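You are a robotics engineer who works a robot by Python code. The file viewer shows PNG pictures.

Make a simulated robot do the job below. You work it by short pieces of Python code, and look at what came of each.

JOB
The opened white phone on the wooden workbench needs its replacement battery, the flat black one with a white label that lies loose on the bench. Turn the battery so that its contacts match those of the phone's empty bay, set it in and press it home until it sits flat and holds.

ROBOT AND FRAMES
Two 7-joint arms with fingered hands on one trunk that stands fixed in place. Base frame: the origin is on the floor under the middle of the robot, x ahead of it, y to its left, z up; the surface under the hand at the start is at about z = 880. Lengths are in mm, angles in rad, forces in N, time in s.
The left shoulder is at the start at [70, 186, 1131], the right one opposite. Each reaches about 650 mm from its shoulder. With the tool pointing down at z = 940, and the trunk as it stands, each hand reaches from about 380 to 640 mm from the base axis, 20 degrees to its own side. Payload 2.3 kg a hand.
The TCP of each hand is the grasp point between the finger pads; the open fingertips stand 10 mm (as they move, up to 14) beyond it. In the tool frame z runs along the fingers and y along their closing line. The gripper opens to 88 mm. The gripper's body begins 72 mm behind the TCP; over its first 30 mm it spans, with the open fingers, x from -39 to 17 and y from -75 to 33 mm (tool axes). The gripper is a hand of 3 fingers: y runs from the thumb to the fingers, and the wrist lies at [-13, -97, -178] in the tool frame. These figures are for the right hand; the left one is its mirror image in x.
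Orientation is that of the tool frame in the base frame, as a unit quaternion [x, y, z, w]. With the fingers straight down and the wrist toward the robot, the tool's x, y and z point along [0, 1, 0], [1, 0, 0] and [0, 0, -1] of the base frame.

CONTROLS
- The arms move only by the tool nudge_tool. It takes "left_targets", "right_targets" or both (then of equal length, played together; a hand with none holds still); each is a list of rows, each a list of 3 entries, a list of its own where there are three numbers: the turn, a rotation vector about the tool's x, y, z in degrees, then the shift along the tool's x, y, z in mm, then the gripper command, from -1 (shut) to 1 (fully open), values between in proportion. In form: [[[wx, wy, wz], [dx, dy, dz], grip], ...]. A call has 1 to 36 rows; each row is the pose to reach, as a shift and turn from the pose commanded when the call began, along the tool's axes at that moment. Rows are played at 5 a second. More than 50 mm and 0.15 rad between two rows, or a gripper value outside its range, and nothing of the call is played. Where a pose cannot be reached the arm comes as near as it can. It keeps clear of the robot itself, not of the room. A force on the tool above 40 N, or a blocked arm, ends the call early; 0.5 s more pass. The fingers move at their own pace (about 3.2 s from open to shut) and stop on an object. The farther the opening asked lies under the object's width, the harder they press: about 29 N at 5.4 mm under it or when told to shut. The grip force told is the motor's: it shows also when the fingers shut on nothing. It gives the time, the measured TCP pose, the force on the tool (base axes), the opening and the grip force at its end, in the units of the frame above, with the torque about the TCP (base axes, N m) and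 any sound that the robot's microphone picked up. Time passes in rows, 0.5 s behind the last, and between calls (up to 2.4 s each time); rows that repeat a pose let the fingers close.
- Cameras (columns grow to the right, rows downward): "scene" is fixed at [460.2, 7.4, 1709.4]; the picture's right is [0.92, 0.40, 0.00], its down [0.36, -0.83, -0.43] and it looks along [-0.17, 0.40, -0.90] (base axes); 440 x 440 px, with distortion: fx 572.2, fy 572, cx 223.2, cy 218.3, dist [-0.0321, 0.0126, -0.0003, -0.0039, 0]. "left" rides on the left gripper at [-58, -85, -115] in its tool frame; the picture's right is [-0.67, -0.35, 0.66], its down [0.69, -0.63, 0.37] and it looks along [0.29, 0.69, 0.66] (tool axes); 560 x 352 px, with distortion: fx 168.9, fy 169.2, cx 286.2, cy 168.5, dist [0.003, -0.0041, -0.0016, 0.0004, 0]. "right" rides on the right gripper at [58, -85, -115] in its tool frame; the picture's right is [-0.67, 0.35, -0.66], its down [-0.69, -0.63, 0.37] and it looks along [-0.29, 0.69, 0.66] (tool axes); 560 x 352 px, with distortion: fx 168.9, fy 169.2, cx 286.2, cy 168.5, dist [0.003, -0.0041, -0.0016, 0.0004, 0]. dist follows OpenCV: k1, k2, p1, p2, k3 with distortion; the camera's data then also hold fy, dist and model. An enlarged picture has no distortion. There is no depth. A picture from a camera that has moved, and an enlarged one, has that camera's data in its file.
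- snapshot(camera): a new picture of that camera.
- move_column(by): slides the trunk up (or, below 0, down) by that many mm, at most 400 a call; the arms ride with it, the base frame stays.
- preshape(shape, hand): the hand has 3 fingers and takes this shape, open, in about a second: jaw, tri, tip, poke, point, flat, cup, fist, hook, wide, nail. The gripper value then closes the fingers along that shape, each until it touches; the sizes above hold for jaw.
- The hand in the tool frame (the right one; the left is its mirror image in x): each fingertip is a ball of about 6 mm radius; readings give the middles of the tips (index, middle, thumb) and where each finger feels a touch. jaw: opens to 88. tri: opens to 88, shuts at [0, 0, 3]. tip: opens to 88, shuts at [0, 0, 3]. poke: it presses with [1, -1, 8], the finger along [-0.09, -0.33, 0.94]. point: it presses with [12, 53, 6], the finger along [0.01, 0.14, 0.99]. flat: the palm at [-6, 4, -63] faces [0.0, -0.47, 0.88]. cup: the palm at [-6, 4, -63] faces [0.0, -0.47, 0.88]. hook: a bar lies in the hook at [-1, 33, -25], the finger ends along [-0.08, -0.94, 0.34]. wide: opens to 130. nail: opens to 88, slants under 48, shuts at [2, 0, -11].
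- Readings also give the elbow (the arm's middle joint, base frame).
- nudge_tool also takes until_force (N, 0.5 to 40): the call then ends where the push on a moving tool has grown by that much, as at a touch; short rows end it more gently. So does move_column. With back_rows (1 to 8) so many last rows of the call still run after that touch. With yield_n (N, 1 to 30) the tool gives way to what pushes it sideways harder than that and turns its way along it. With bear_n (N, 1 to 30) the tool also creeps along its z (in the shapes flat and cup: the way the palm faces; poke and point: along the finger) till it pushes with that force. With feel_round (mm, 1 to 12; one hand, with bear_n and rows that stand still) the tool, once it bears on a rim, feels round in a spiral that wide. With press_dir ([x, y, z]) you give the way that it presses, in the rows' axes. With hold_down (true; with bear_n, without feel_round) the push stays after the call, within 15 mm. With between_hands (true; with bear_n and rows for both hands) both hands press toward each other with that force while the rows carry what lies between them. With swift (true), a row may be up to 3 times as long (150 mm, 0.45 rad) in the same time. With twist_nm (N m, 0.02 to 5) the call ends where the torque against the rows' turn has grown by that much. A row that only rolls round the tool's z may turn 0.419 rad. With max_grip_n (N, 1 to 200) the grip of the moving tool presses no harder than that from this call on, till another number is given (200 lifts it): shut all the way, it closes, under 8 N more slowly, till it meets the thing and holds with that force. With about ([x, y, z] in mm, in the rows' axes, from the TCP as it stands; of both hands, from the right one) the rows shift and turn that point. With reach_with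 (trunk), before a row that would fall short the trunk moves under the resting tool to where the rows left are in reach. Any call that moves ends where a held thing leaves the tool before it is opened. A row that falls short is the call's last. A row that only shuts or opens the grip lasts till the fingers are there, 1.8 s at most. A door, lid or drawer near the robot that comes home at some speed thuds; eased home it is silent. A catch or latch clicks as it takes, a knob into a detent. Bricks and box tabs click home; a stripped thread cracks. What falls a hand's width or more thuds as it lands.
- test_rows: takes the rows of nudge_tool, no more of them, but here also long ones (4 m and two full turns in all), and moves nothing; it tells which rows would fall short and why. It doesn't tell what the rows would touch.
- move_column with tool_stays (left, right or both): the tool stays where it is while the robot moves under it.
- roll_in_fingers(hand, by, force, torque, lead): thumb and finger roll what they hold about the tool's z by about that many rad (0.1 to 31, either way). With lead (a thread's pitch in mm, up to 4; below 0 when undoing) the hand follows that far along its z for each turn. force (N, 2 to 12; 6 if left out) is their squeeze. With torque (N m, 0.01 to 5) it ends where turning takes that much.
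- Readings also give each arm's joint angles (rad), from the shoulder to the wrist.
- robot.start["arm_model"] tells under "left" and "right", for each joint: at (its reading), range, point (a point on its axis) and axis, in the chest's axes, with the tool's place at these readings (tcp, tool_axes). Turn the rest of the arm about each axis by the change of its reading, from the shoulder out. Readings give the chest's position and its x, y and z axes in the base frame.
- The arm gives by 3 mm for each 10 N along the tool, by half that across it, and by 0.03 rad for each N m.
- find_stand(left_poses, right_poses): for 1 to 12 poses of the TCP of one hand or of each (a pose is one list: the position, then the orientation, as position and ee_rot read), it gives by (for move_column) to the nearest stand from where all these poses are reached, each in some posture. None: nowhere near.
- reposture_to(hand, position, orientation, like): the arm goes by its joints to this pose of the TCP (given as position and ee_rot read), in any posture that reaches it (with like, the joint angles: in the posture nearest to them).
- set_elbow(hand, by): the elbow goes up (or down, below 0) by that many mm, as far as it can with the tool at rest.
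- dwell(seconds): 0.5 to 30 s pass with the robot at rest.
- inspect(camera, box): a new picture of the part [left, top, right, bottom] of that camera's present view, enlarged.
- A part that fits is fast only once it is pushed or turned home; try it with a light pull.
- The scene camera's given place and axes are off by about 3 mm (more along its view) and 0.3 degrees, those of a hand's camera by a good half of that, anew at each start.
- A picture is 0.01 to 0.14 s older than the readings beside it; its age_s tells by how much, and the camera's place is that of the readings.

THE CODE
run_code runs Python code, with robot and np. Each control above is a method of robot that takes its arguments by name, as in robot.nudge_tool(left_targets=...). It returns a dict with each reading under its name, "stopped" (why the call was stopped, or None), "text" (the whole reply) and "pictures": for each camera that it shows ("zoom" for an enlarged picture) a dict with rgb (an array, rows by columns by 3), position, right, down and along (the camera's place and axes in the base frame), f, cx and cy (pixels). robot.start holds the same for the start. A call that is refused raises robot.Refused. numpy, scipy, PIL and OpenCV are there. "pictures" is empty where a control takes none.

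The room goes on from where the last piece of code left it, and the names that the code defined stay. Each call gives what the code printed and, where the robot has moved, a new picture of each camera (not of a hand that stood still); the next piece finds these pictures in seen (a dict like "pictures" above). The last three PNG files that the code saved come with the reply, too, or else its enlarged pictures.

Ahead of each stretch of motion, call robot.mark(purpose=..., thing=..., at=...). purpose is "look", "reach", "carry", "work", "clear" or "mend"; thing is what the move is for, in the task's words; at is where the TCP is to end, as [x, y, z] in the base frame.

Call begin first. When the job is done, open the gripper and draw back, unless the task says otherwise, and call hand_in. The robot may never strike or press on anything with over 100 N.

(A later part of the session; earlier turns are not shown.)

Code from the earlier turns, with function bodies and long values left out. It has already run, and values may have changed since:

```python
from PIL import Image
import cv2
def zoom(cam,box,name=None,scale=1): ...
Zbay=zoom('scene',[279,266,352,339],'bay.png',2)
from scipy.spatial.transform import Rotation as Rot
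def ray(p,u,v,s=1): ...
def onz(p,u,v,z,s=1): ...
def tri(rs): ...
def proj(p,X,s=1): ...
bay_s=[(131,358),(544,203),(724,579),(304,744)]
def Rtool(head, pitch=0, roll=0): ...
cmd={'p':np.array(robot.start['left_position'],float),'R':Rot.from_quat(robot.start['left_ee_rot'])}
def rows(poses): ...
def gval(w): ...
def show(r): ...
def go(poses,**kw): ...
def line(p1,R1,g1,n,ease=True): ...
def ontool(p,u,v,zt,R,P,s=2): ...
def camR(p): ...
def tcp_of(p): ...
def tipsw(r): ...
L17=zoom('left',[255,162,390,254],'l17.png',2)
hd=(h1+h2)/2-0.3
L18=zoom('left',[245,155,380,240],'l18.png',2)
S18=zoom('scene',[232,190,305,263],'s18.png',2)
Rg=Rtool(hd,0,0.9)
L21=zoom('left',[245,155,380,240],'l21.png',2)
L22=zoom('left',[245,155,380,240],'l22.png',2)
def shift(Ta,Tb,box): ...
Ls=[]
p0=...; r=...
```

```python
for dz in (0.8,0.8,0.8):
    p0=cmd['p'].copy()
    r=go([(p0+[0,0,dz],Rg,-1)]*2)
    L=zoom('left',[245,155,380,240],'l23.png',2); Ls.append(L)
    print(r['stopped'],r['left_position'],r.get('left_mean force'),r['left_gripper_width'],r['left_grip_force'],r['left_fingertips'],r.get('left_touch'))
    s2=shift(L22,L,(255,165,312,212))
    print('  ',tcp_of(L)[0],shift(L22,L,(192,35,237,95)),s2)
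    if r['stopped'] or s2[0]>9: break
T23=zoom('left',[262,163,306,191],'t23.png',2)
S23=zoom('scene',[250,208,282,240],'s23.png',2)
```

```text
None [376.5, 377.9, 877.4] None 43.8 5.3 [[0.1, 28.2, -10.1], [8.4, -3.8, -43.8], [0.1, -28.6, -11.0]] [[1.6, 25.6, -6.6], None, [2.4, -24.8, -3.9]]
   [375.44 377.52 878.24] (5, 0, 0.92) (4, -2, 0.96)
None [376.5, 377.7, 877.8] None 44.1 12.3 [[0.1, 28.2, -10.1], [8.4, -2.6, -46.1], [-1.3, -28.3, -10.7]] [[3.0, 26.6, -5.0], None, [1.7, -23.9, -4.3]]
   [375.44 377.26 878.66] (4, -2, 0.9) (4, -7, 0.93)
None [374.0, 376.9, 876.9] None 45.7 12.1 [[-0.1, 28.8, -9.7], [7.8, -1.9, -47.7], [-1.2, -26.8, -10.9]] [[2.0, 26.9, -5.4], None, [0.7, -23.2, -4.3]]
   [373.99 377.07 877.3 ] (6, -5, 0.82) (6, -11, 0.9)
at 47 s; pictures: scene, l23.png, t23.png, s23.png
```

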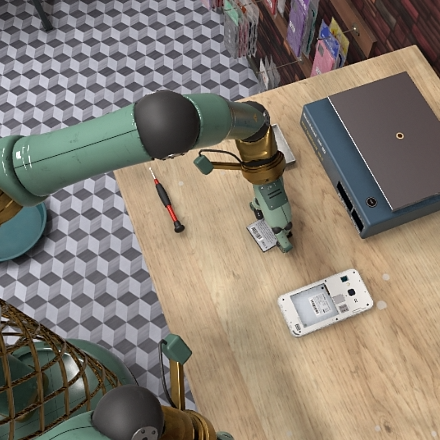

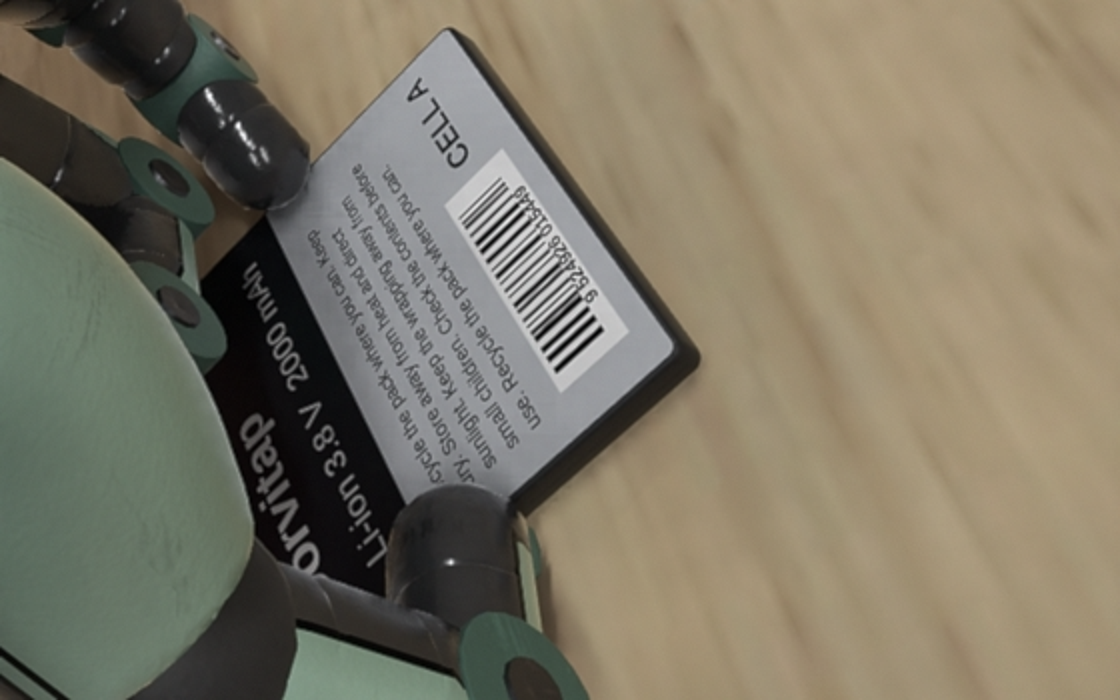

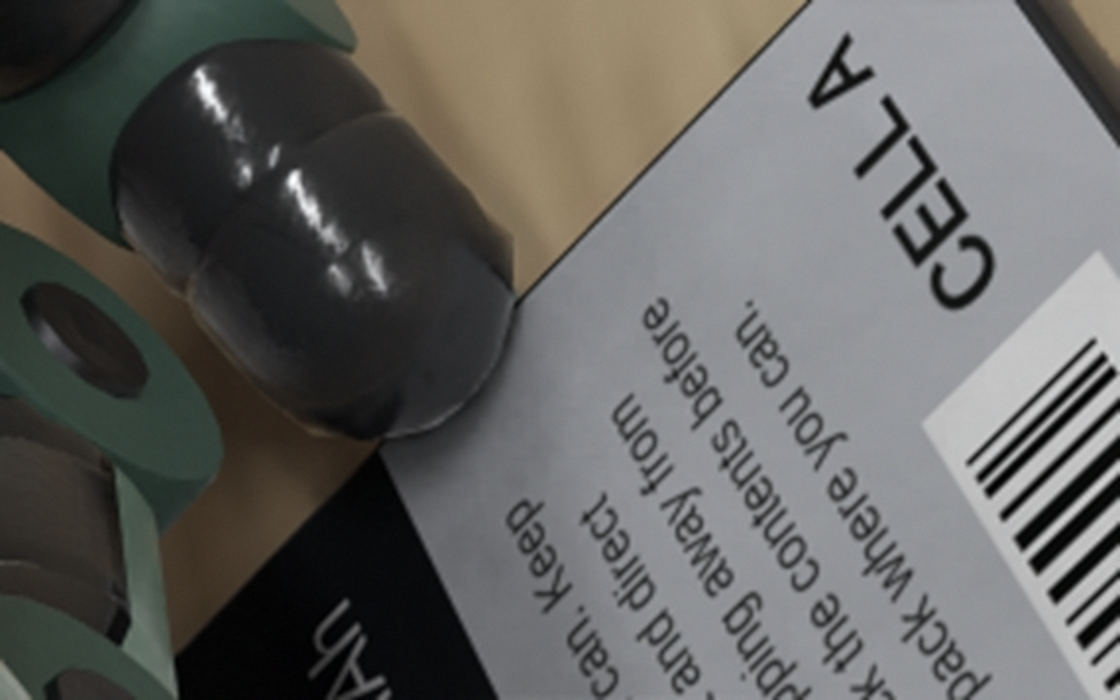

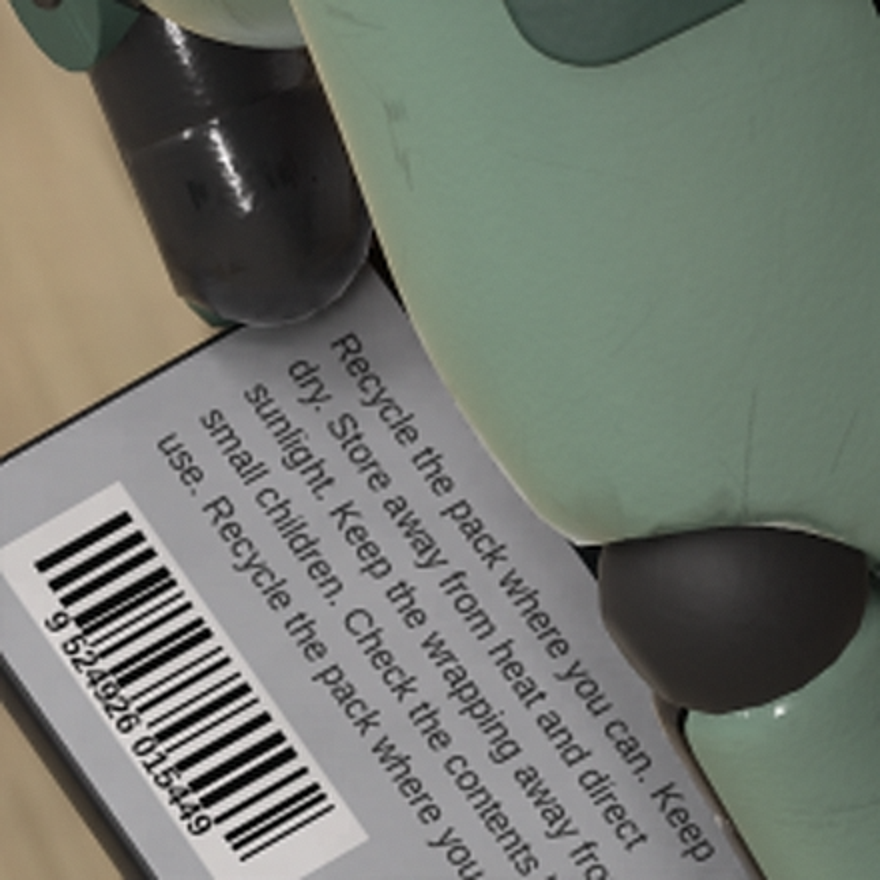

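```python
L=zoom('left',[245,155,380,240]); print(tcp_of(L)[0],shift(L22,L,(192,35,237,95)),shift(L22,L,(255,165,312,212)), r['left_contact_force'])
robot.mark(purpose='carry',thing='replacement battery',at=[375,377.5,884])
p0=cmd['p'].copy()
r=go([(p0+[0,0,dz],Rg,-1) for dz in (0.8,1.6,2.5,3.6,5)]); show(r); tipsw(r)
L24=zoom('left',[245,155,380,240],'l24.png',2); print(tcp_of(L24)[0],shift(L22,L24,(192,35,237,95)),shift(L22,L24,(255,165,312,212)))
S24=zoom('scene',[232,190,305,263],'s24.png',2)
```

```text
[373.99 377.07 877.3 ] (6, -5, 0.82) (6, -11, 0.9) [0.0, 0.5, -1.0]
stopped None
clock 48.2
left_position [375.8, 377.3, 883.6]
left_ee_rot [0.888, 0.46, -0.005, -0.007]
left_contact_force [-0.4, 0.2, 0.3]
left_ft_torque [0.0, -0.01, 0.0]
left_gripper_width 45.7
left_grip_force 11.9
left_fingertips [[-0.1, 28.8, -9.7], [8.0, -1.8, -48.8], [-0.8, -27.0, -10.7]]
tips [array([399.41, 360.53, 892.81]), array([379.69, 384.49, 932.4 ]), array([353.45, 392.14, 894.76])]
touch [[3.1, 26.8, -4.0], None, [2.0, -23.8, -3.8]] [array([399.54, 364.34, 887.14]), None, array([357.57, 392.63, 887.8 ])]
mean None torque tool [-0.01  0.01 -0.  ]
[375.77 377.58 883.76] (12, -1, 0.82) (12, -8, 0.9)
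at 48 s; pictures: scene, left, l24.png, s24.png
```

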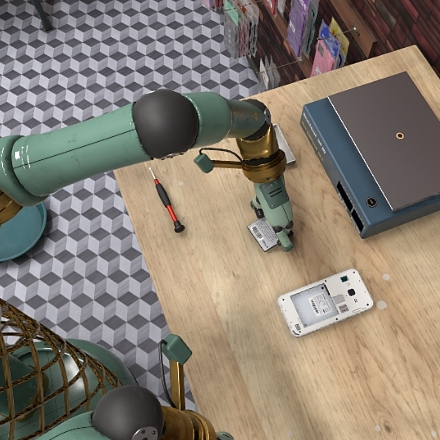

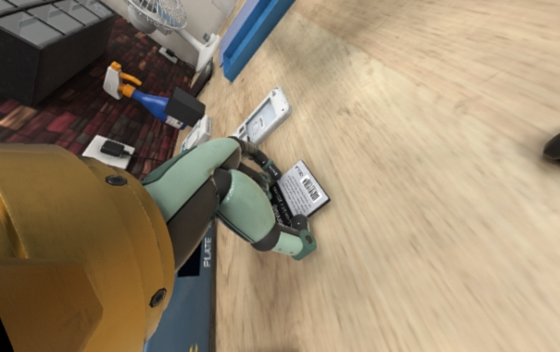

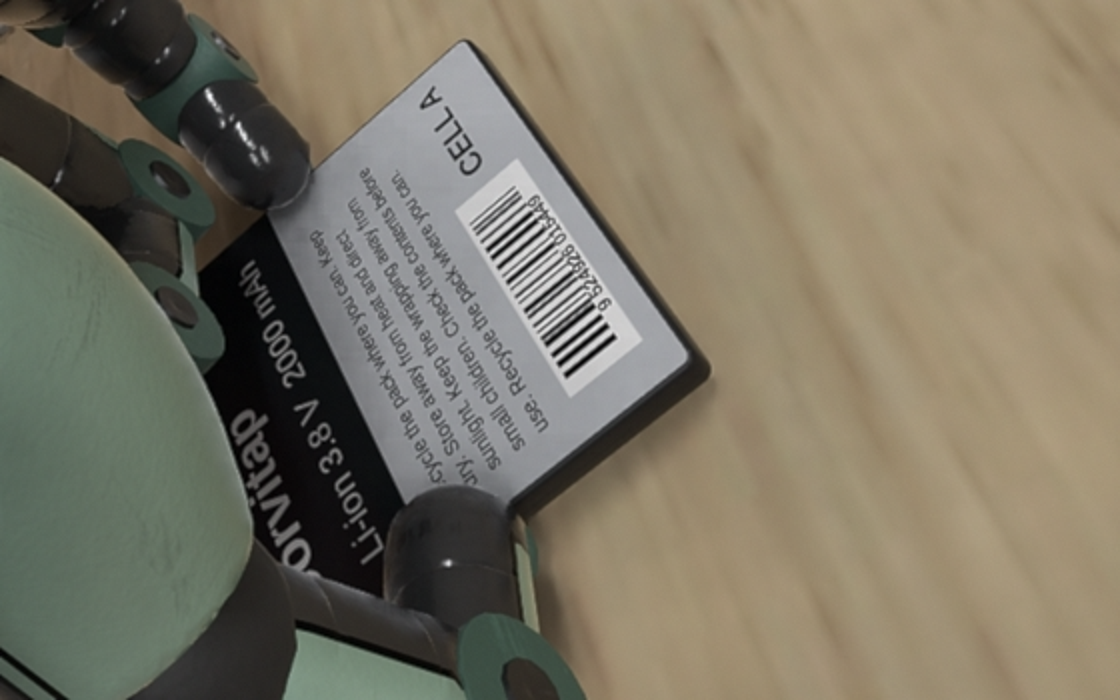

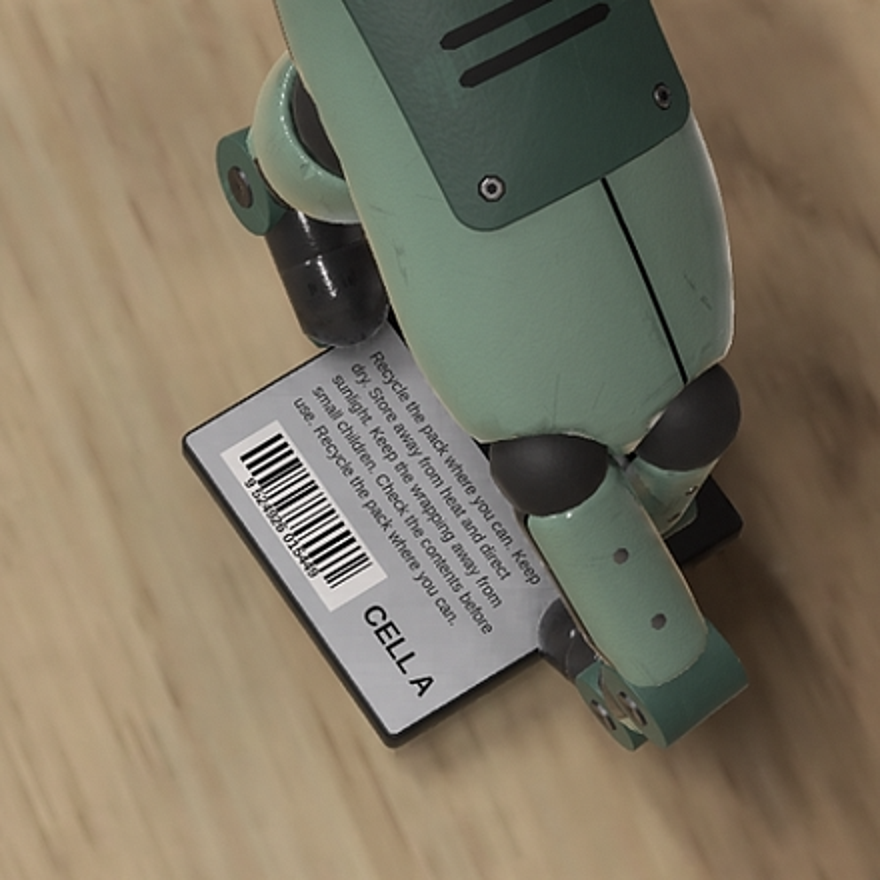

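```python
from scipy.optimize import least_squares
def gray(p): return cv2.cvtColor(p['rgb'],cv2.COLOR_RGB2GRAY).astype(np.float32)
def projn(p,X):
    q=np.asarray(X,float)-p['position']; z=q@p['along']
    return np.c_[p['cx']+p['f']*(q@p['right'])/z,p['cy']+p['f']*(q@p['down'])/z]
from scipy.ndimage import map_coordinates,gaussian_filter
# battery model from L18 (lying flat)
c3=np.array([onz(L18,*uv,884.3,2) for uv in [(507,59),(739,384),(323,241)]])
print(c3)
ub=c3[2]-c3[0]; ub/=np.linalg.norm(ub); vb=np.array([-ub[1],ub[0],0]); print(np.degrees(np.arctan2(ub[1],ub[0])),(c3[1]-c3[0])@vb,(c3[1]-c3[0])@ub)
BL,BW=55.3,50.0
ob=c3[0]+ub*BL/2+vb*BW/2
gx,gy=np.meshgrid(np.arange(-26,15,0.25),np.arange(-23,23,0.25)); G=np.c_[gx.ravel(),gy.ravel(),0*gx.ravel()]
G=G[~((G[:,1]>14)&(G[:,0]>-6))&~((G[:,1]<-19)&(G[:,0]>-8))]
Rb18=Rot.from_matrix(np.c_[ub,vb,[0,0,1]])
def samp(img,uv): return map_coordinates(img,[uv[:,1],uv[:,0]],order=1,mode='nearest')
def feat(p,s):
    g=np.log(gray(p)+25); return gaussian_filter(g,s)-gaussian_filter(g,4*s+2)
def batpose(p,o0,R0_,Gs=None,scales=(4,2,1)):
    Gs=G if Gs is None else Gs
    x=np.zeros(6)
    for s in scales:
        ref=samp(feat(L18,s),projn(L18,ob+Rb18.apply(Gs))); ref=(ref-ref.mean())/ref.std(); im=feat(p,s)
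        def res(x):
            v=samp(im,projn(p,o0+x[:3]+(R0_*Rot.from_rotvec(x[3:]/30)).apply(Gs))); return (v-v.mean())/v.std()-ref
        sol=least_squares(res,x+1e-3,loss='soft_l1',diff_step=None,x_scale=1.0); x=sol.x
    return o0+x[:3],R0_*Rot.from_rotvec(x[3:]/30),1-np.mean(sol.fun**2)/2
CB=np.array([[-BL/2,-BW/2,0],[-BL/2,BW/2,0],[BL/2,BW/2,0],[BL/2,-BW/2,0]])
o,Rb=ob,Rb18
for L in (L22,Ls[0],Ls[1],Ls[2],Ls[3],Ls[4],L24):
    if L is L24: o=o+[1.5,0.5,5]
    o,Rb,q=batpose(L,o,Rb); P_,R_=tcp_of(L)
    print(o,Rb.as_euler('ZYX',degrees=True),round(q,2),(o+Rb.apply(CB))[:,2],R_.inv().apply(o-P_))
```

```text
[[381.16 342.36 884.3 ]
 [340.11 370.86 884.3 ]
 [399.7  368.65 884.3 ]]
54.80796336464236 49.967896479154824 -0.3668478875360644
[375.62 379.22 884.59] [54.62  0.6  -0.58] 0.95 [885.13 884.62 884.05 884.55] [ 1.33  0.09 -8.34]
[375.91 378.97 884.71] [54.69  0.42 -0.38] 0.96 [885.08 884.74 884.34 884.67] [ 1.09  0.18 -8.09]
[376.14 377.5  883.78] [54.65  0.78 -0.74] 0.97 [884.48 883.83 883.08 883.73] [ 1.25  0.31 -6.9 ]
[377.12 377.84 884.56] [54.78  0.03  0.09] 0.97 [884.54 884.62 884.59 884.51] [ 1.21  1.09 -6.34]
[377.51 377.   884.71] [55.66 -0.01  0.2 ] 0.98 [884.62 884.79 884.81 884.64] [ 0.96  1.75 -6.09]
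[376.04 376.07 883.16] [55.98 -0.25  0.16] 0.99 [882.97 883.11 883.35 883.21] [ 0.35  2.16 -5.89]
[377.91 376.5  889.21] [55.69 -6.12  0.45] 0.99 [886.07 886.46 892.35 891.96] [ 0.34  2.29 -5.49]
at 48 s; pictures: none, as the robot has not moved
```

```python
robot.mark(purpose='carry',thing='replacement battery',at=[375.8,377.5,893])
P_,R_=tcp_of(L24); ot=R_.inv().apply(o-P_); Rt=R_.inv()*Rb
p0=cmd['p'].copy()
r=go([(p0+[0,0,dz],Rg,-1) for dz in (1,3,5.5,8,9)]); show(r); tipsw(r)
def inhand(name):
    global ot,Rt
    L=zoom('left',[245,155,380,240],name,2); P_,R_=tcp_of(L)
    o,Rb,q=batpose(L,P_+R_.apply(ot),R_*Rt)
    if q>0.8: ot=R_.inv().apply(o-P_); Rt=R_.inv()*Rb
    print('tcp',P_,'bat',o,Rb.as_euler('ZYX',degrees=True),round(q,2),(o+Rb.apply(CB))[:,2],'in tool',ot,Rt.as_euler('ZYX',degrees=True))
    return L,o,Rb
L25,o,Rb=inhand('l25.png')
S25=zoom('scene',[232,190,305,263],'s25.png',2)
```

```text
stopped None
clock 49.4
left_position [377.5, 377.9, 892.4]
left_ee_rot [0.887, 0.462, -0.006, -0.006]
left_contact_force [0.0, -0.3, -1.4]
left_ft_torque [-0.02, 0.0, -0.04]
left_gripper_width 45.8
left_grip_force 12.3
left_fingertips [[-1.2, 30.3, -10.6], [8.0, -1.8, -48.8], [-0.2, -27.8, -10.9]]
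tips [array([401.81, 359.5 , 902.51]), array([381.4 , 385.24, 941.18]), array([354.79, 393.61, 903.75])]
touch [[3.8, 27.0, -4.8], None, [1.8, -24.5, -4.0]] [array([401.88, 365.51, 896.74]), None, array([358.52, 393.4 , 896.79])]
mean None torque tool [-0.01 -0.02  0.04]
tcp [375.83 376.89 893.05] bat [378.3  376.08 898.42] [54.75 -6.52  0.72] 0.99 [894.98 895.6  901.87 901.25] in tool [ 0.74  2.4  -5.42] [  0.05   6.71 179.78]
at 49 s; pictures: scene, left, l25.png, s25.png
```

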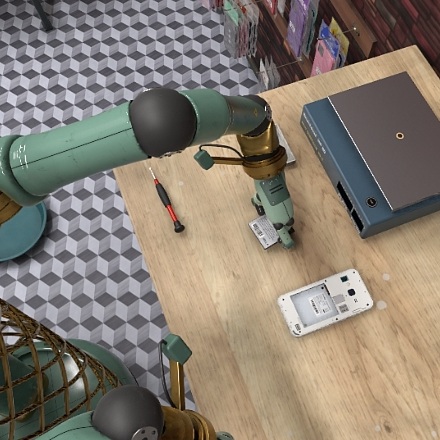

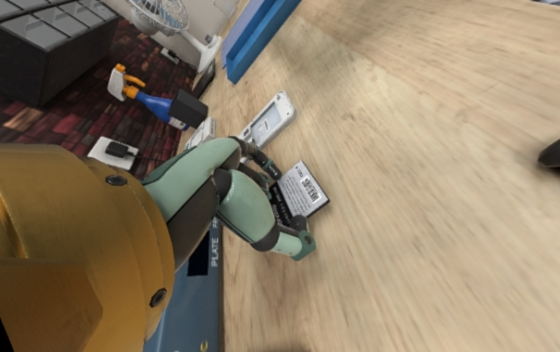

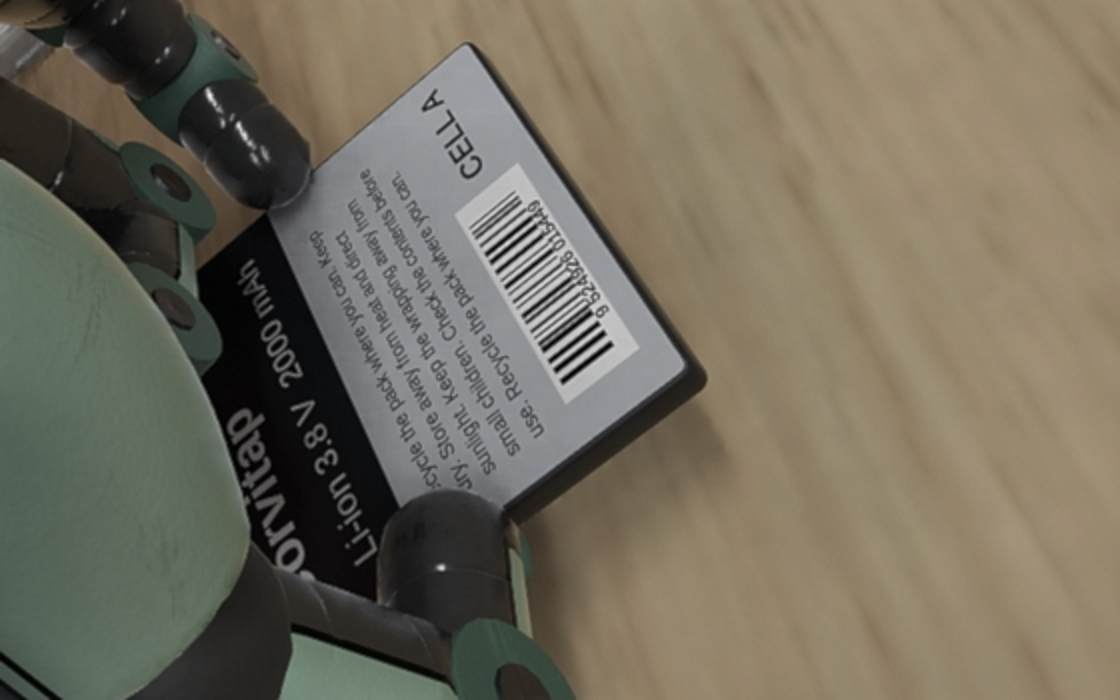

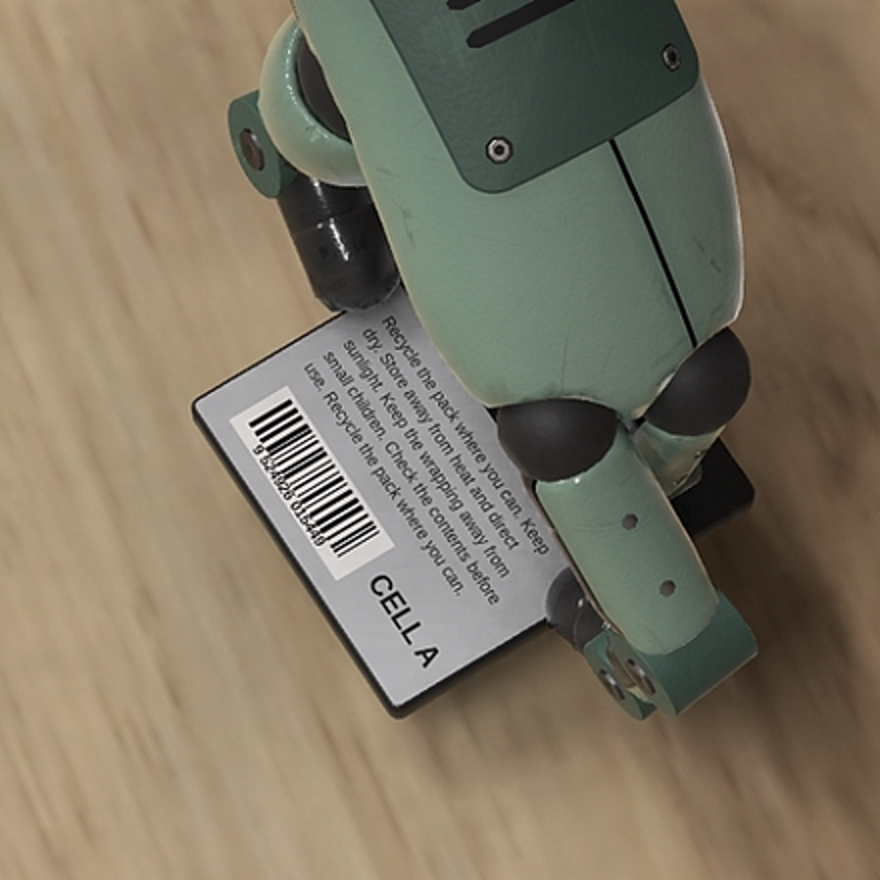

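```python
def rect(p,o,R,xr,yr,res=0.08,z=0):
    xs=np.arange(xr[0],xr[1],res); ys=np.arange(yr[1],yr[0],-res); X,Y=np.meshgrid(xs,ys)
    uv=projn(p,o+R.apply(np.c_[X.ravel(),Y.ravel(),0*X.ravel()+z])).astype(np.float32)
    return cv2.remap(p['rgb'],uv[:,0].reshape(X.shape),uv[:,1].reshape(X.shape),cv2.INTER_CUBIC),xs,ys
def edges(p,o,R,axis,rng,band,z=0):
    t=np.arange(rng[0],rng[1],0.05); b=np.arange(band[0],band[1],0.2); T,B=np.meshgrid(t,b)
    pts=np.c_[T.ravel(),B.ravel(),0*T.ravel()+z] if axis==0 else np.c_[B.ravel(),T.ravel(),0*T.ravel()+z]
    v=samp(gray(p),projn(p,o+R.apply(pts))).reshape(T.shape).mean(0); d=np.gradient(gaussian_filter(v,2))
    from scipy.signal import find_peaks
    k,_=find_peaks(abs(d),height=1.0,prominence=.6); return [(round(t[i],2),round(float(d[i]),1)) for i in k]
# scene offset from the flat battery
cS=onz(S18,379,308,884.3,2); cL=onz(L17,423,552,884.3,2); print('scene-left',cS-cL)
os_,Rs_,q=batpose(S18,ob+cS-cL,Rb18,G[(G[:,0]<0)&(G[:,1]>-20)]); print(os_-ob,Rs_.as_euler('ZYX',degrees=True),q)
dS=cS-cL
for nm,p,o_ in (('left',L18,ob),('scene',S18,ob+dS)):
    print(nm,'right',edges(p,o_,Rb18,1,(-29,-23),(-24,-12)),'left',edges(p,o_,Rb18,1,(23,30),(-24,-12)),'rear',edges(p,o_,Rb18,0,(-31,-26),(-20,20)))
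print('front',edges(L17,ob,Rb18,0,(25,31),(10,22)),edges(L17,ob,Rb18,0,(-31,-26),(10,22)))
ZR=889.0
bc=np.array([onz(Zbay,*a,ZR,2) for a in bay_s]); op=bc.mean(0); Rph=Rot.from_euler('z',44.3,degrees=True)
im,xs,ys=rect(Zbay,op,Rph,(-45,50),(-38,38)); Image.fromarray(im).save('pr.png')
for band in ((-26,-14),(-6,6),(14,24)):
    print('bay right',edges(Zbay,op,Rph,1,(-28,-24),band),'left',edges(Zbay,op,Rph,1,(23,28),band))
for band in ((-24,-14),(-6,4),(12,22)):
    print('bay rear',edges(Zbay,op,Rph,0,(-31,-26),band),'front',edges(Zbay,op,Rph,0,(24,31),band))
im,xs,ys=rect(L18,ob,Rb18,(-35,35),(-32,32)); Image.fromarray(im).save('br.png')
```

```text
scene-left [1.96 2.74 0.  ]
[ 0.78  1.94 -0.52] [54.14  0.14 -0.16] 0.9529858
left right [(np.float64(-25.35), -3.5), (np.float64(-24.85), 5.5)] left [(np.float64(24.75), -14.9), (np.float64(27.4), 8.7), (np.float64(28.2), 1.2)] rear [(np.float64(-28.8), -7.8), (np.float64(-28.05), -2.5), (np.float64(-27.3), 14.2)]
scene right [(np.float64(-26.25), -7.2), (np.float64(-25.25), -1.4), (np.float64(-24.4), 17.5), (np.float64(-23.9), -1.6)] left [(np.float64(24.65), 1.3), (np.float64(25.15), -15.4), (np.float64(25.6), 14.2), (np.float64(26.05), -1.5)] rear [(np.float64(-30.35), -6.9), (np.float64(-28.75), 10.2)]
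front [(np.float64(26.4), 6.8)] [(np.float64(-29.9), -8.6), (np.float64(-28.25), 11.7)]
bay right [(np.float64(-26.35), -6.8)] left [(np.float64(26.1), 10.7), (np.float64(26.6), -1.1)]
bay right [(np.float64(-26.2), -6.2)] left [(np.float64(23.9), -1.1), (np.float64(26.3), 10.0)]
bay right [(np.float64(-26.05), -6.7)] left [(np.float64(25.95), -1.1), (np.float64(26.45), 11.3), (np.float64(26.9), -1.1)]
bay rear [(np.float64(-29.25), 1.7), (np.float64(-28.8), -16.1), (np.float64(-27.75), 6.7)] front [(np.float64(28.6), 5.9)]
bay rear [(np.float64(-29.4), 1.6), (np.float64(-28.9), -16.7), (np.float64(-27.85), 7.1)] front [(np.float64(28.65), -4.9), (np.float64(29.1), 10.3), (np.float64(29.55), -4.9)]
bay rear [(np.float64(-29.55), 1.6), (np.float64(-29.05), -16.8), (np.float64(-28.0), 6.0)] front [(np.float64(24.55), -1.1), (np.float64(25.8), -5.1), (np.float64(26.85), -2.9), (np.float64(28.3), -3.9), (np.float64(28.8), 21.4), (np.float64(29.3), -1.8)]
at 49 s; pictures: pr.png, br.png
```

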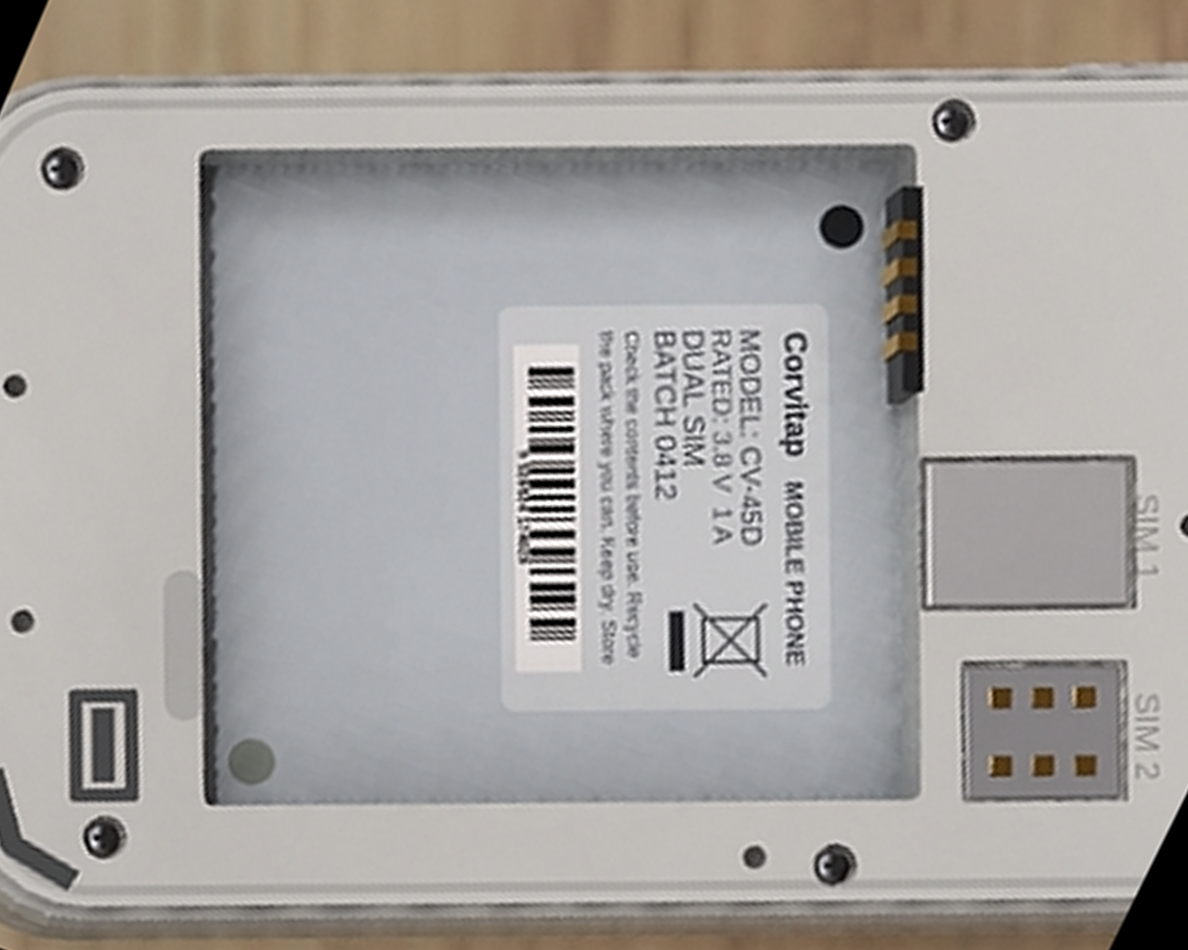

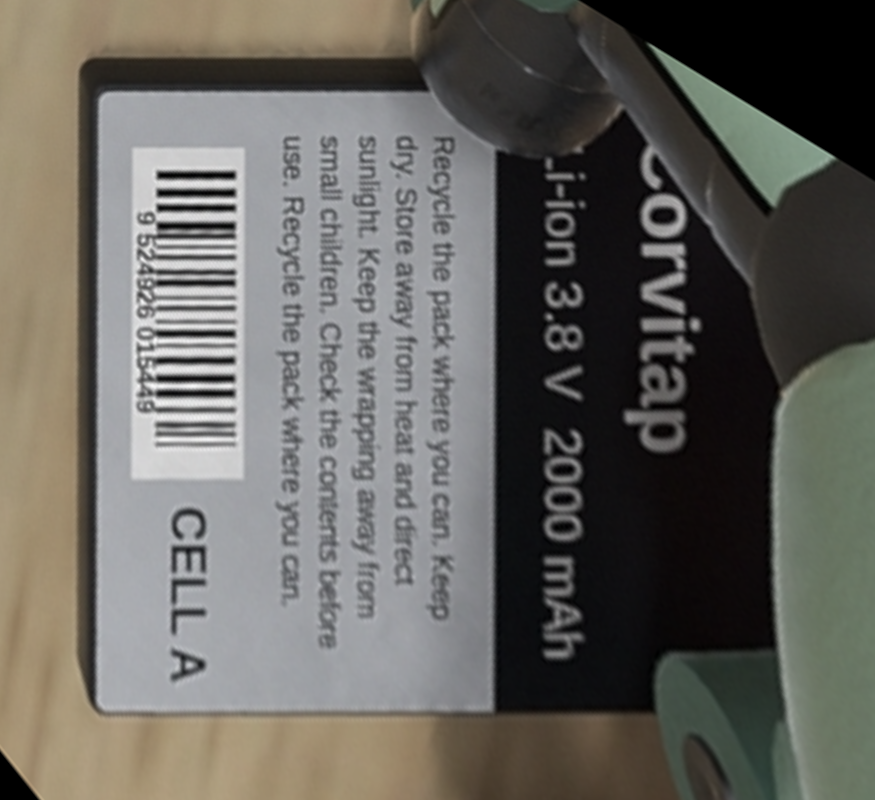

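```python
def tcp_for(o,Rb):
    R=Rb*Rt.inv(); return o-R.apply(ot),R
Rbt=Rot.from_euler('ZYX',[45.2,3,0],degrees=True)
pt,Rt1=tcp_for(np.array([484.0,288.0,899.5]),Rbt); print(pt,cmd['p'],tcp_of(L25)[0])
cmd['p']=np.array([376.0,377.3,892.8])
print(np.degrees((cmd['R'].inv()*tcp_of(L25)[1]).as_rotvec()))
ps=line(pt,Rt1,-1,13)
ps=[(p+[0,0,6*np.sin(np.pi*(i+1)/13)**2],R_,g) for i,(p,R_,g) in enumerate(ps)]
print(robot.test_rows(left_targets=rows(ps))['text'])
robot.mark(purpose='carry',thing='replacement battery',at=pt.tolist())
r=go(ps); show(r); tipsw(r)
L26,o,Rb=inhand('l26.png')
L26w=zoom('left',[235,145,410,255],'l26.png',2)
S26=zoom('scene',[275,266,348,339],'s26.png',2)
R26=zoom('right',[0,55,112,130],'r26.png',2)
```

```text
[481.12 288.54 894.29] [375.8 377.5 896.8] [375.83 376.89 893.05]
[ 0.03 -0.19  0.07]
every row is in reach
left fingertips at the last pose, as now bent (base frame): [[502.0, 268.0, 904.0], [490.0, 301.0, 941.0], [463.0, 309.0, 905.0]]
stopped None
clock 53.0
left_position [479.4, 289.1, 894.4]
left_ee_rot [0.92, 0.383, -0.078, 0.031]
left_contact_force [0.0, -0.4, -1.0]
left_ft_torque [-0.05, 0.0, -0.01]
left_gripper_width 45.8
left_grip_force 12.4
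left_fingertips [[-1.2, 30.3, -10.6], [8.0, -1.8, -48.8], [-0.2, -27.8, -10.9]]
tips [array([501.33, 268.14, 904.97]), array([489.52, 301.67, 941.18]), array([460.84, 309.82, 905.26])]
touch [[3.2, 28.1, -4.8], None, [1.9, -24.4, -4.2]] [array([502.13, 272.1 , 898.52]), None, array([463.91, 308.12, 898.29])]
mean None torque tool [-0.03 -0.04  0.02]
tcp [479.68 288.42 893.6 ] bat [482.59 287.89 898.81] [45.03  2.75 -0.06] 0.99 [900.16 900.11 897.46 897.51] in tool [ 0.78  2.42 -5.42] [  0.08   6.84 179.8 ]
at 53 s; pictures: scene, left, l26.png, s26.png, r26.png
```

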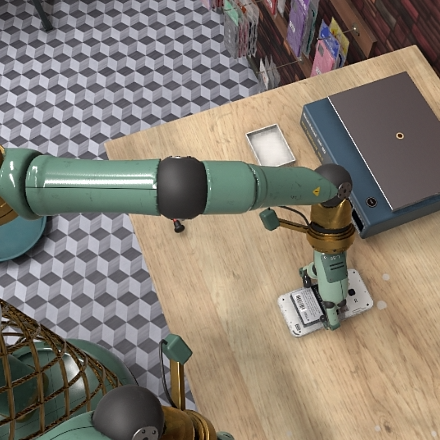

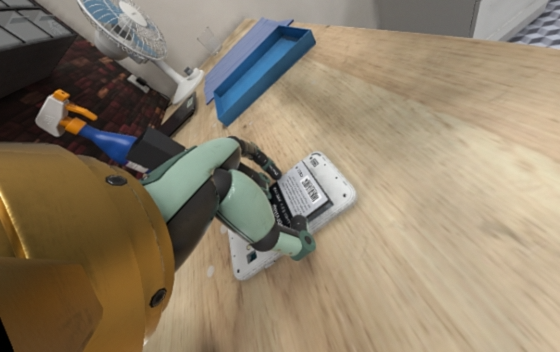

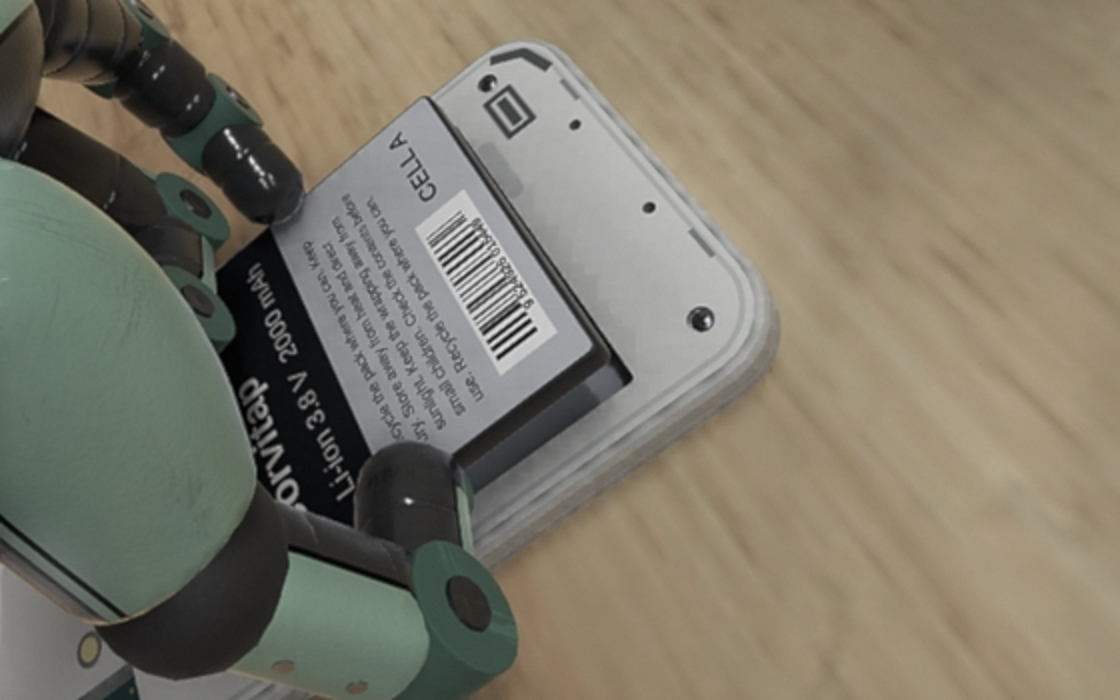

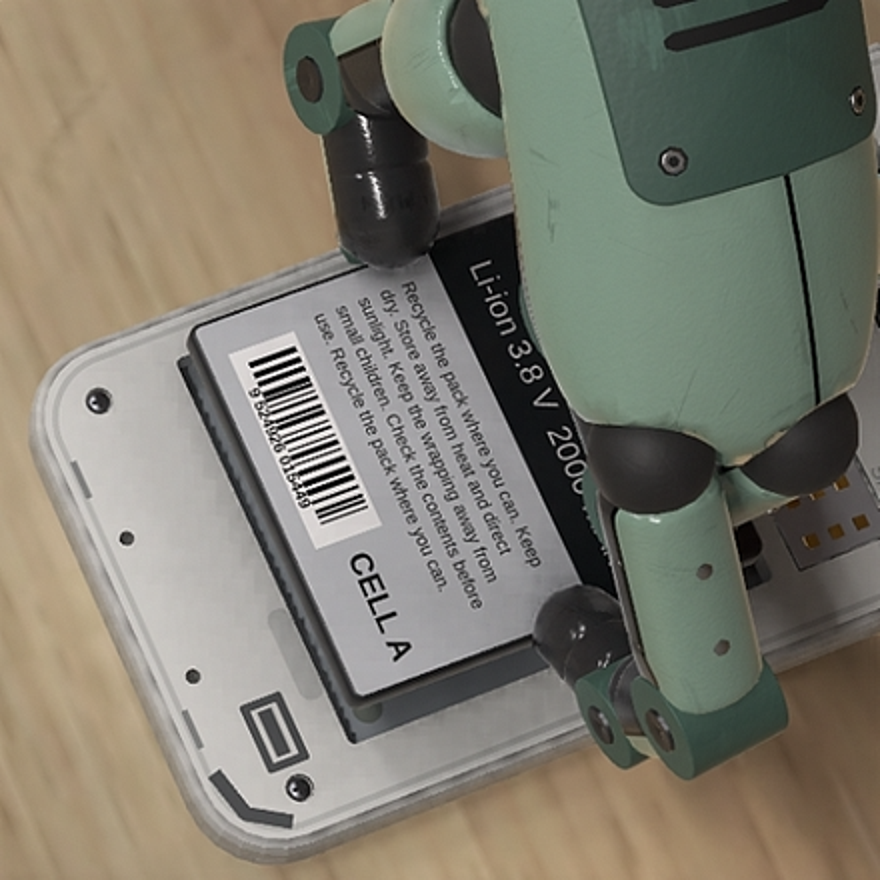

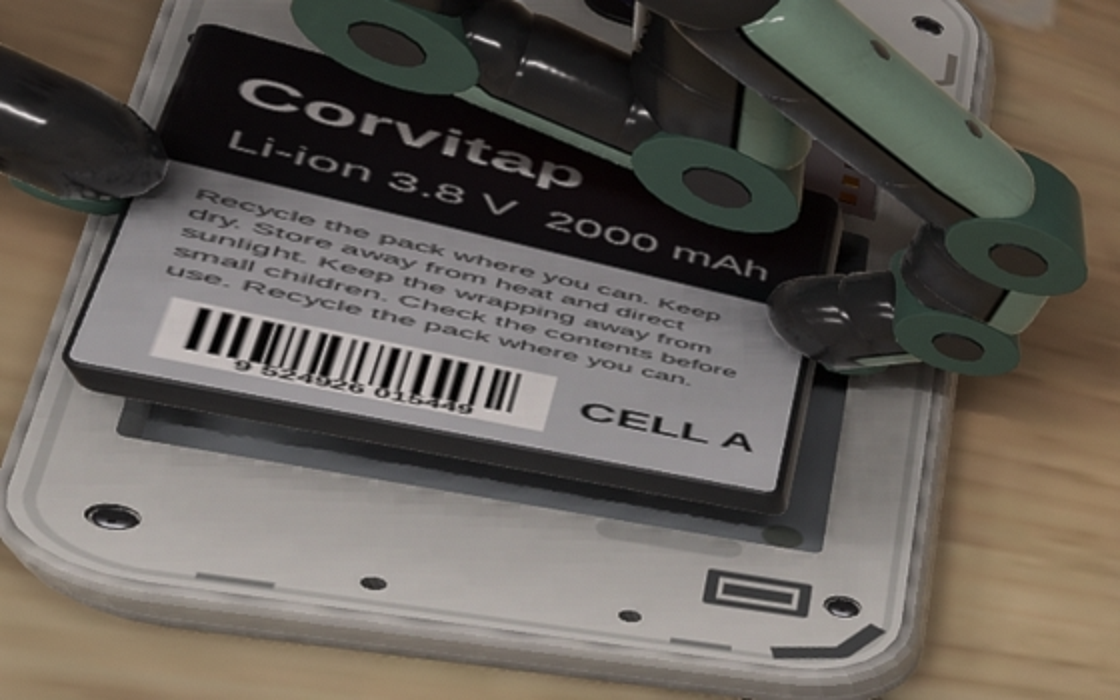

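```python
Rph=Rot.from_euler('z',44.7,degrees=True); op=bc.mean(0)+Rph.apply([-0.13,0.05,0])
gx,gy=np.meshgrid(np.arange(-46.5,-33,0.2),np.arange(-30,29,0.2)); GP=np.c_[gx.ravel(),gy.ravel(),0*gx.ravel()]
GP=GP[(np.hypot(GP[:,0]+40,GP[:,1]-24.8)>2.5)&(np.hypot(GP[:,0]+36.8,GP[:,1]+28.7)>2.5)&((GP[:,0]>-43)|(abs(GP[:,1])<23))]
def regcam(p,init=None):
    # move the camera so that the phone's rear deck lies where the model has it
    def moved(x):
        q=dict(p); Rz=Rot.from_euler('z',x[2]/30); c=op+Rph.apply([-40,0,0])
        q['position']=c+Rz.apply(p['position']-c)+[x[0],x[1],0]
        for k in ('right','down','along'): q[k]=Rz.apply(p[k])
        return q
    W=op+Rph.apply(GP); x=np.zeros(3)
    for s in (3,1.5,0.8):
        ref=samp(feat(Zbay,s),projn(Zbay,W)); ref=(ref-ref.mean())/ref.std(); im=feat(p,s)
        def res(x):
            v=samp(im,projn(moved(x),W)); return (v-v.mean())/v.std()-ref
        if s==3:
            x=np.array(min(([a,b,0.] for a in np.arange(-6,6.1,1) for b in np.arange(-6,6.1,1)),key=lambda x:np.mean(res(x)**2)))
        sol=least_squares(res,x+1e-3,loss='soft_l1'); x=sol.x
    print('  reg',x[:2],round(np.degrees(x[2]/30),2),round(1-np.mean(sol.fun**2)/2,2))
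    return moved(x)
GB=G[(G[:,0]<2)&(abs(G[:,1])<21)]
def multi(ps,o0,R0_,Gs=None):
    Gs=GB if Gs is None else Gs
    x=np.zeros(6)
    for s in (4,2,1):
        ref=samp(feat(L18,s),projn(L18,ob+Rb18.apply(Gs))); ref=(ref-ref.mean())/ref.std(); ims=[feat(p,s) for p in ps]
        def res(x):
            W=o0+x[:3]+(R0_*Rot.from_rotvec(x[3:]/30)).apply(Gs); out=[]
            for p,im in zip(ps,ims):
                v=samp(im,projn(p,W)); out.append((v-v.mean())/v.std()-ref)
            return np.concatenate(out)
        sol=least_squares(res,x+1e-3,loss='soft_l1'); x=sol.x
    o,Rb=o0+x[:3],R0_*Rot.from_rotvec(x[3:]/30)
    print('  q',[round(1-np.mean(f**2)/2,2) for f in np.split(sol.fun,len(ps))])
    return o,Rb
CT=np.array([[-28,-25.55,0],[-28,25.45,0],[27.5,25.45,0],[27.5,-25.55,0]])
def report(o,Rb):
    c=Rph.inv().apply(o+Rb.apply([-.25,-.05,0])-op); e=(Rph.inv()*Rb).as_euler('ZYX',degrees=True)
    print('in bay frame',c,e); print(Rph.inv().apply(o+Rb.apply(CT-[0,0,4.3])-op)); return c,e
cams=[regcam(p) for p in (L26w,S26,R26)]
o2,Rb2=multi(cams,o+cams[0]['position']-L26w['position'],Rb); c,e=report(o2,Rb2)
for pair in ((0,1),(0,2)): report(*multi([cams[i] for i in pair],o2,Rb2))
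```

```text
reg [1.35 1.86] -0.58 0.95
  reg [0.02 0.01] -0.02 1.0
  reg [ 1.14 -1.18] -0.51 0.91
  q [np.float32(0.84), np.float32(0.11), np.float32(0.84)]
in bay frame [-1.48  1.53 11.89] [-0.12  2.23  1.12]
[[-29.45 -23.83   8.17]
 [-29.3   27.16   9.17]
 [ 26.16  27.05   7.01]
 [ 26.01 -23.94   6.01]]
  q [np.float32(0.89), np.float32(0.9)]
in bay frame [-1.36  1.01 10.82] [-0.21  3.42  0.4 ]
[[-29.42 -24.35   8.01]
 [-29.21  26.64   8.36]
 [ 26.19  26.44   5.05]
 [ 25.98 -24.56   4.7 ]]
  q [np.float32(0.87), np.float32(0.82)]
in bay frame [-1.57  1.55 11.96] [-0.12  2.13  1.06]
[[-29.53 -23.81   8.23]
 [-29.39  27.18   9.16]
 [ 26.07  27.07   7.1 ]
 [ 25.93 -23.92   6.16]]
at 53 s; pictures: none, as the robot has not moved
```

```python
def regcam(p,zfree=True):
    def moved(x):
        q=dict(p); Rz=Rot.from_euler('z',x[2]/30); c=op+Rph.apply([-40,0,0])
        q['position']=c+Rz.apply(p['position']-c)+[x[0],x[1],x[3] if zfree else 0]
        for k in ('right','down','along'): q[k]=Rz.apply(p[k])
        return q
    W=op+Rph.apply(GP); x=np.zeros(4)
    for s in (3,1.5,0.8):
        ref=samp(feat(Zbay,s),projn(Zbay,W)); ref=(ref-ref.mean())/ref.std(); im=feat(p,s)
        def res(x):
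            v=samp(im,projn(moved(x),W)).astype(float); return (v-v.mean())/v.std()-ref
        if s==3:
            x=np.array(min(([a,b,0.,0] for a in np.arange(-6,6.1,1) for b in np.arange(-6,6.1,1)),key=lambda x:np.mean(res(x)**2)))
        sol=least_squares(res,x,jac=lambda x:np.array([(res(x+d)-res(x-d))/.04 for d in .02*np.eye(4)]).T,loss='soft_l1'); x=sol.x
    print('  reg',x[[0,1,3]],round(np.degrees(x[2]/30),2),round(1-np.mean(sol.fun**2)/2,2))
    return moved(x)
def mono(p,o0,R0_,Gs):
    x=np.zeros(6)
    for s in (3,1.5,1):
        ref=samp(feat(L18,s),projn(L18,ob+Rb18.apply(Gs))); ref=(ref-ref.mean())/ref.std(); im=feat(p,s)
        def res(x):
            v=samp(im,projn(p,o0+x[:3]+(R0_*Rot.from_rotvec(np.array(x[3:])/30)).apply(Gs))).astype(float); return (v-v.mean())/v.std()-ref
        if s==3:
            x=np.array(min((np.array([a,b,0,0,0,0.]) for a in np.arange(-5,5.1,.7) for b in np.arange(-5,5.1,.7)),key=lambda x:np.mean(res(x)**2)))
        sol=least_squares(res,x,jac=lambda x:np.array([(res(x+d)-res(x-d))/.04 for d in .02*np.eye(6)]).T,loss='soft_l1',max_nfev=40); x=sol.x
    return o0+x[:3],R0_*Rot.from_rotvec(x[3:]/30),1-np.mean(sol.fun**2)/2
KP=np.array([[a,b,0] for a in (-24,-12,0) for b in (-18,0,18)],float)
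def multi(ps,o0,R0_,Gs=None):
    Gs=GB[::2] if Gs is None else Gs
    obs=[]
    for p in ps:
        o,Rb,q=mono(p,o0,R0_,Gs); print('  mono',Rph.inv().apply(o-op),(Rph.inv()*Rb).as_euler('ZYX',degrees=True),round(q,2))
        if q>0.75: obs.append((p,projn(p,o+Rb.apply(KP))))
    def res(x): return np.concatenate([(projn(p,o0+x[:3]+(R0_*Rot.from_rotvec(x[3:]/30)).apply(KP))-uv).ravel() for p,uv in obs])
    sol=least_squares(res,np.zeros(6)); x=sol.x; print('  rms px',sol.fun.std())
    return o0+x[:3],R0_*Rot.from_rotvec(x[3:]/30)
cams=[regcam(L26w),regcam(S26,False),regcam(R26)]
o2,Rb2=multi(cams,o2,Rb2); c,e=report(o2,Rb2)
```

```text
reg [0.95 2.29 0.75] -0.63 0.96
  reg [0.02 0.01 0.  ] -0.02 1.0
  reg [ 2.69  1.63 -5.11] -0.36 0.97
  mono [-1.01  0.7  10.48] [-0.34  2.82 -0.15] 0.94
  mono [-0.18  1.71  8.07] [-0.42  2.84 -0.27] 0.96
  mono [-0.17  1.57  9.8 ] [-0.39  2.77 -0.15] 0.91
  rms px 0.445037588675739
in bay frame [-1.31  1.12 11.06] [-0.37  3.05 -0.26]
[[-29.4  -24.22   8.36]
 [-29.09  26.78   8.13]
 [ 26.33  26.42   5.17]
 [ 26.02 -24.58   5.4 ]]
at 53 s; pictures: none, as the robot has not moved
```

```python
def step(dxyz,de=(0,0,0),n=3,g=-1,**kw):
    dR=Rph*Rot.from_euler('ZYX',de,degrees=True)*Rph.inv()
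    ob_=cmd['p']+cmd['R'].apply(ot); R1=dR*cmd['R']; p1=ob_+Rph.apply(dxyz)-R1.apply(ot)
    return go(line(p1,R1,g,n,ease=False),**kw)
def look(tag,dxyz):
    global o2,Rb2
    L,_,_=inhand(None)
    Lw=zoom('left',[235,145,410,255],'l%s.png'%tag,2)
    S=zoom('scene',[275,266,348,339],'s%s.png'%tag,2)
    Rr=zoom('right',[0,55,112,130],'r%s.png'%tag,2)
    cams=[regcam(Lw),regcam(S,False),regcam(Rr)]
    o2,Rb2=multi(cams,o2+Rph.apply(dxyz),Rb2); return report(o2,Rb2)+(cams,)
d=[0.95,-0.95,-4.0]
robot.mark(purpose='carry',thing='replacement battery',at=(cmd['p']+Rph.apply(d)).tolist())
r=step(d,(0.37,0,0.2)); show(r); tipsw(r)
c,e,cams=look('27',d)
```

```text
stopped None
clock 53.9
left_position [481.0, 287.2, 891.0]
left_ee_rot [0.918, 0.387, -0.08, 0.031]
left_contact_force [0.9, -0.1, -0.4]
left_ft_torque [0.05, -0.03, 0.04]
left_gripper_width 45.8
left_grip_force 11.8
left_fingertips [[-1.2, 30.3, -10.6], [8.0, -1.8, -48.8], [-0.2, -27.8, -10.9]]
tips [array([503.16, 266.45, 901.5 ]), array([491.21, 299.9 , 937.72]), array([462.31, 307.77, 901.91])]
touch [[3.0, 27.5, -5.1], None, [2.4, -24.4, -4.1]] [array([503.37, 270.71, 895.37]), None, array([465.69, 306.42, 894.75])]
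mean None torque tool [ 0.01  0.06 -0.04]
tcp [481.5  288.41 891.5 ] bat [484.42 287.91 896.71] [45.61  2.87  0.02] 0.99 [898.09 898.11 895.34 895.32] in tool [ 0.78  2.41 -5.43] [  0.08   6.84 179.8 ]
  reg [0.78 1.64 0.45] -0.68 0.96
  reg [0.02 0.01 0.  ] -0.02 1.0
  reg [ 2.68  1.52 -5.03] -0.36 0.97
  mono [-0.26 -1.03  8.  ] [ 0.18  2.96 -0.14] 0.94
  mono [0.23 0.37 5.91] [ 0.09  2.93 -0.3 ] 0.96
  mono [ 0.6  -0.21  7.27] [ 0.11  2.91 -0.15] 0.91
  rms px 0.5265956890570112
in bay frame [-0.7  -0.56  8.67] [ 0.1   3.17 -0.37]
[[-28.6  -26.13   6.08]
 [-28.7   24.87   5.75]
 [ 26.71  24.96   2.68]
 [ 26.82 -26.04   3.  ]]
at 54 s; pictures: scene, l27.png, s27.png, r27.png
```

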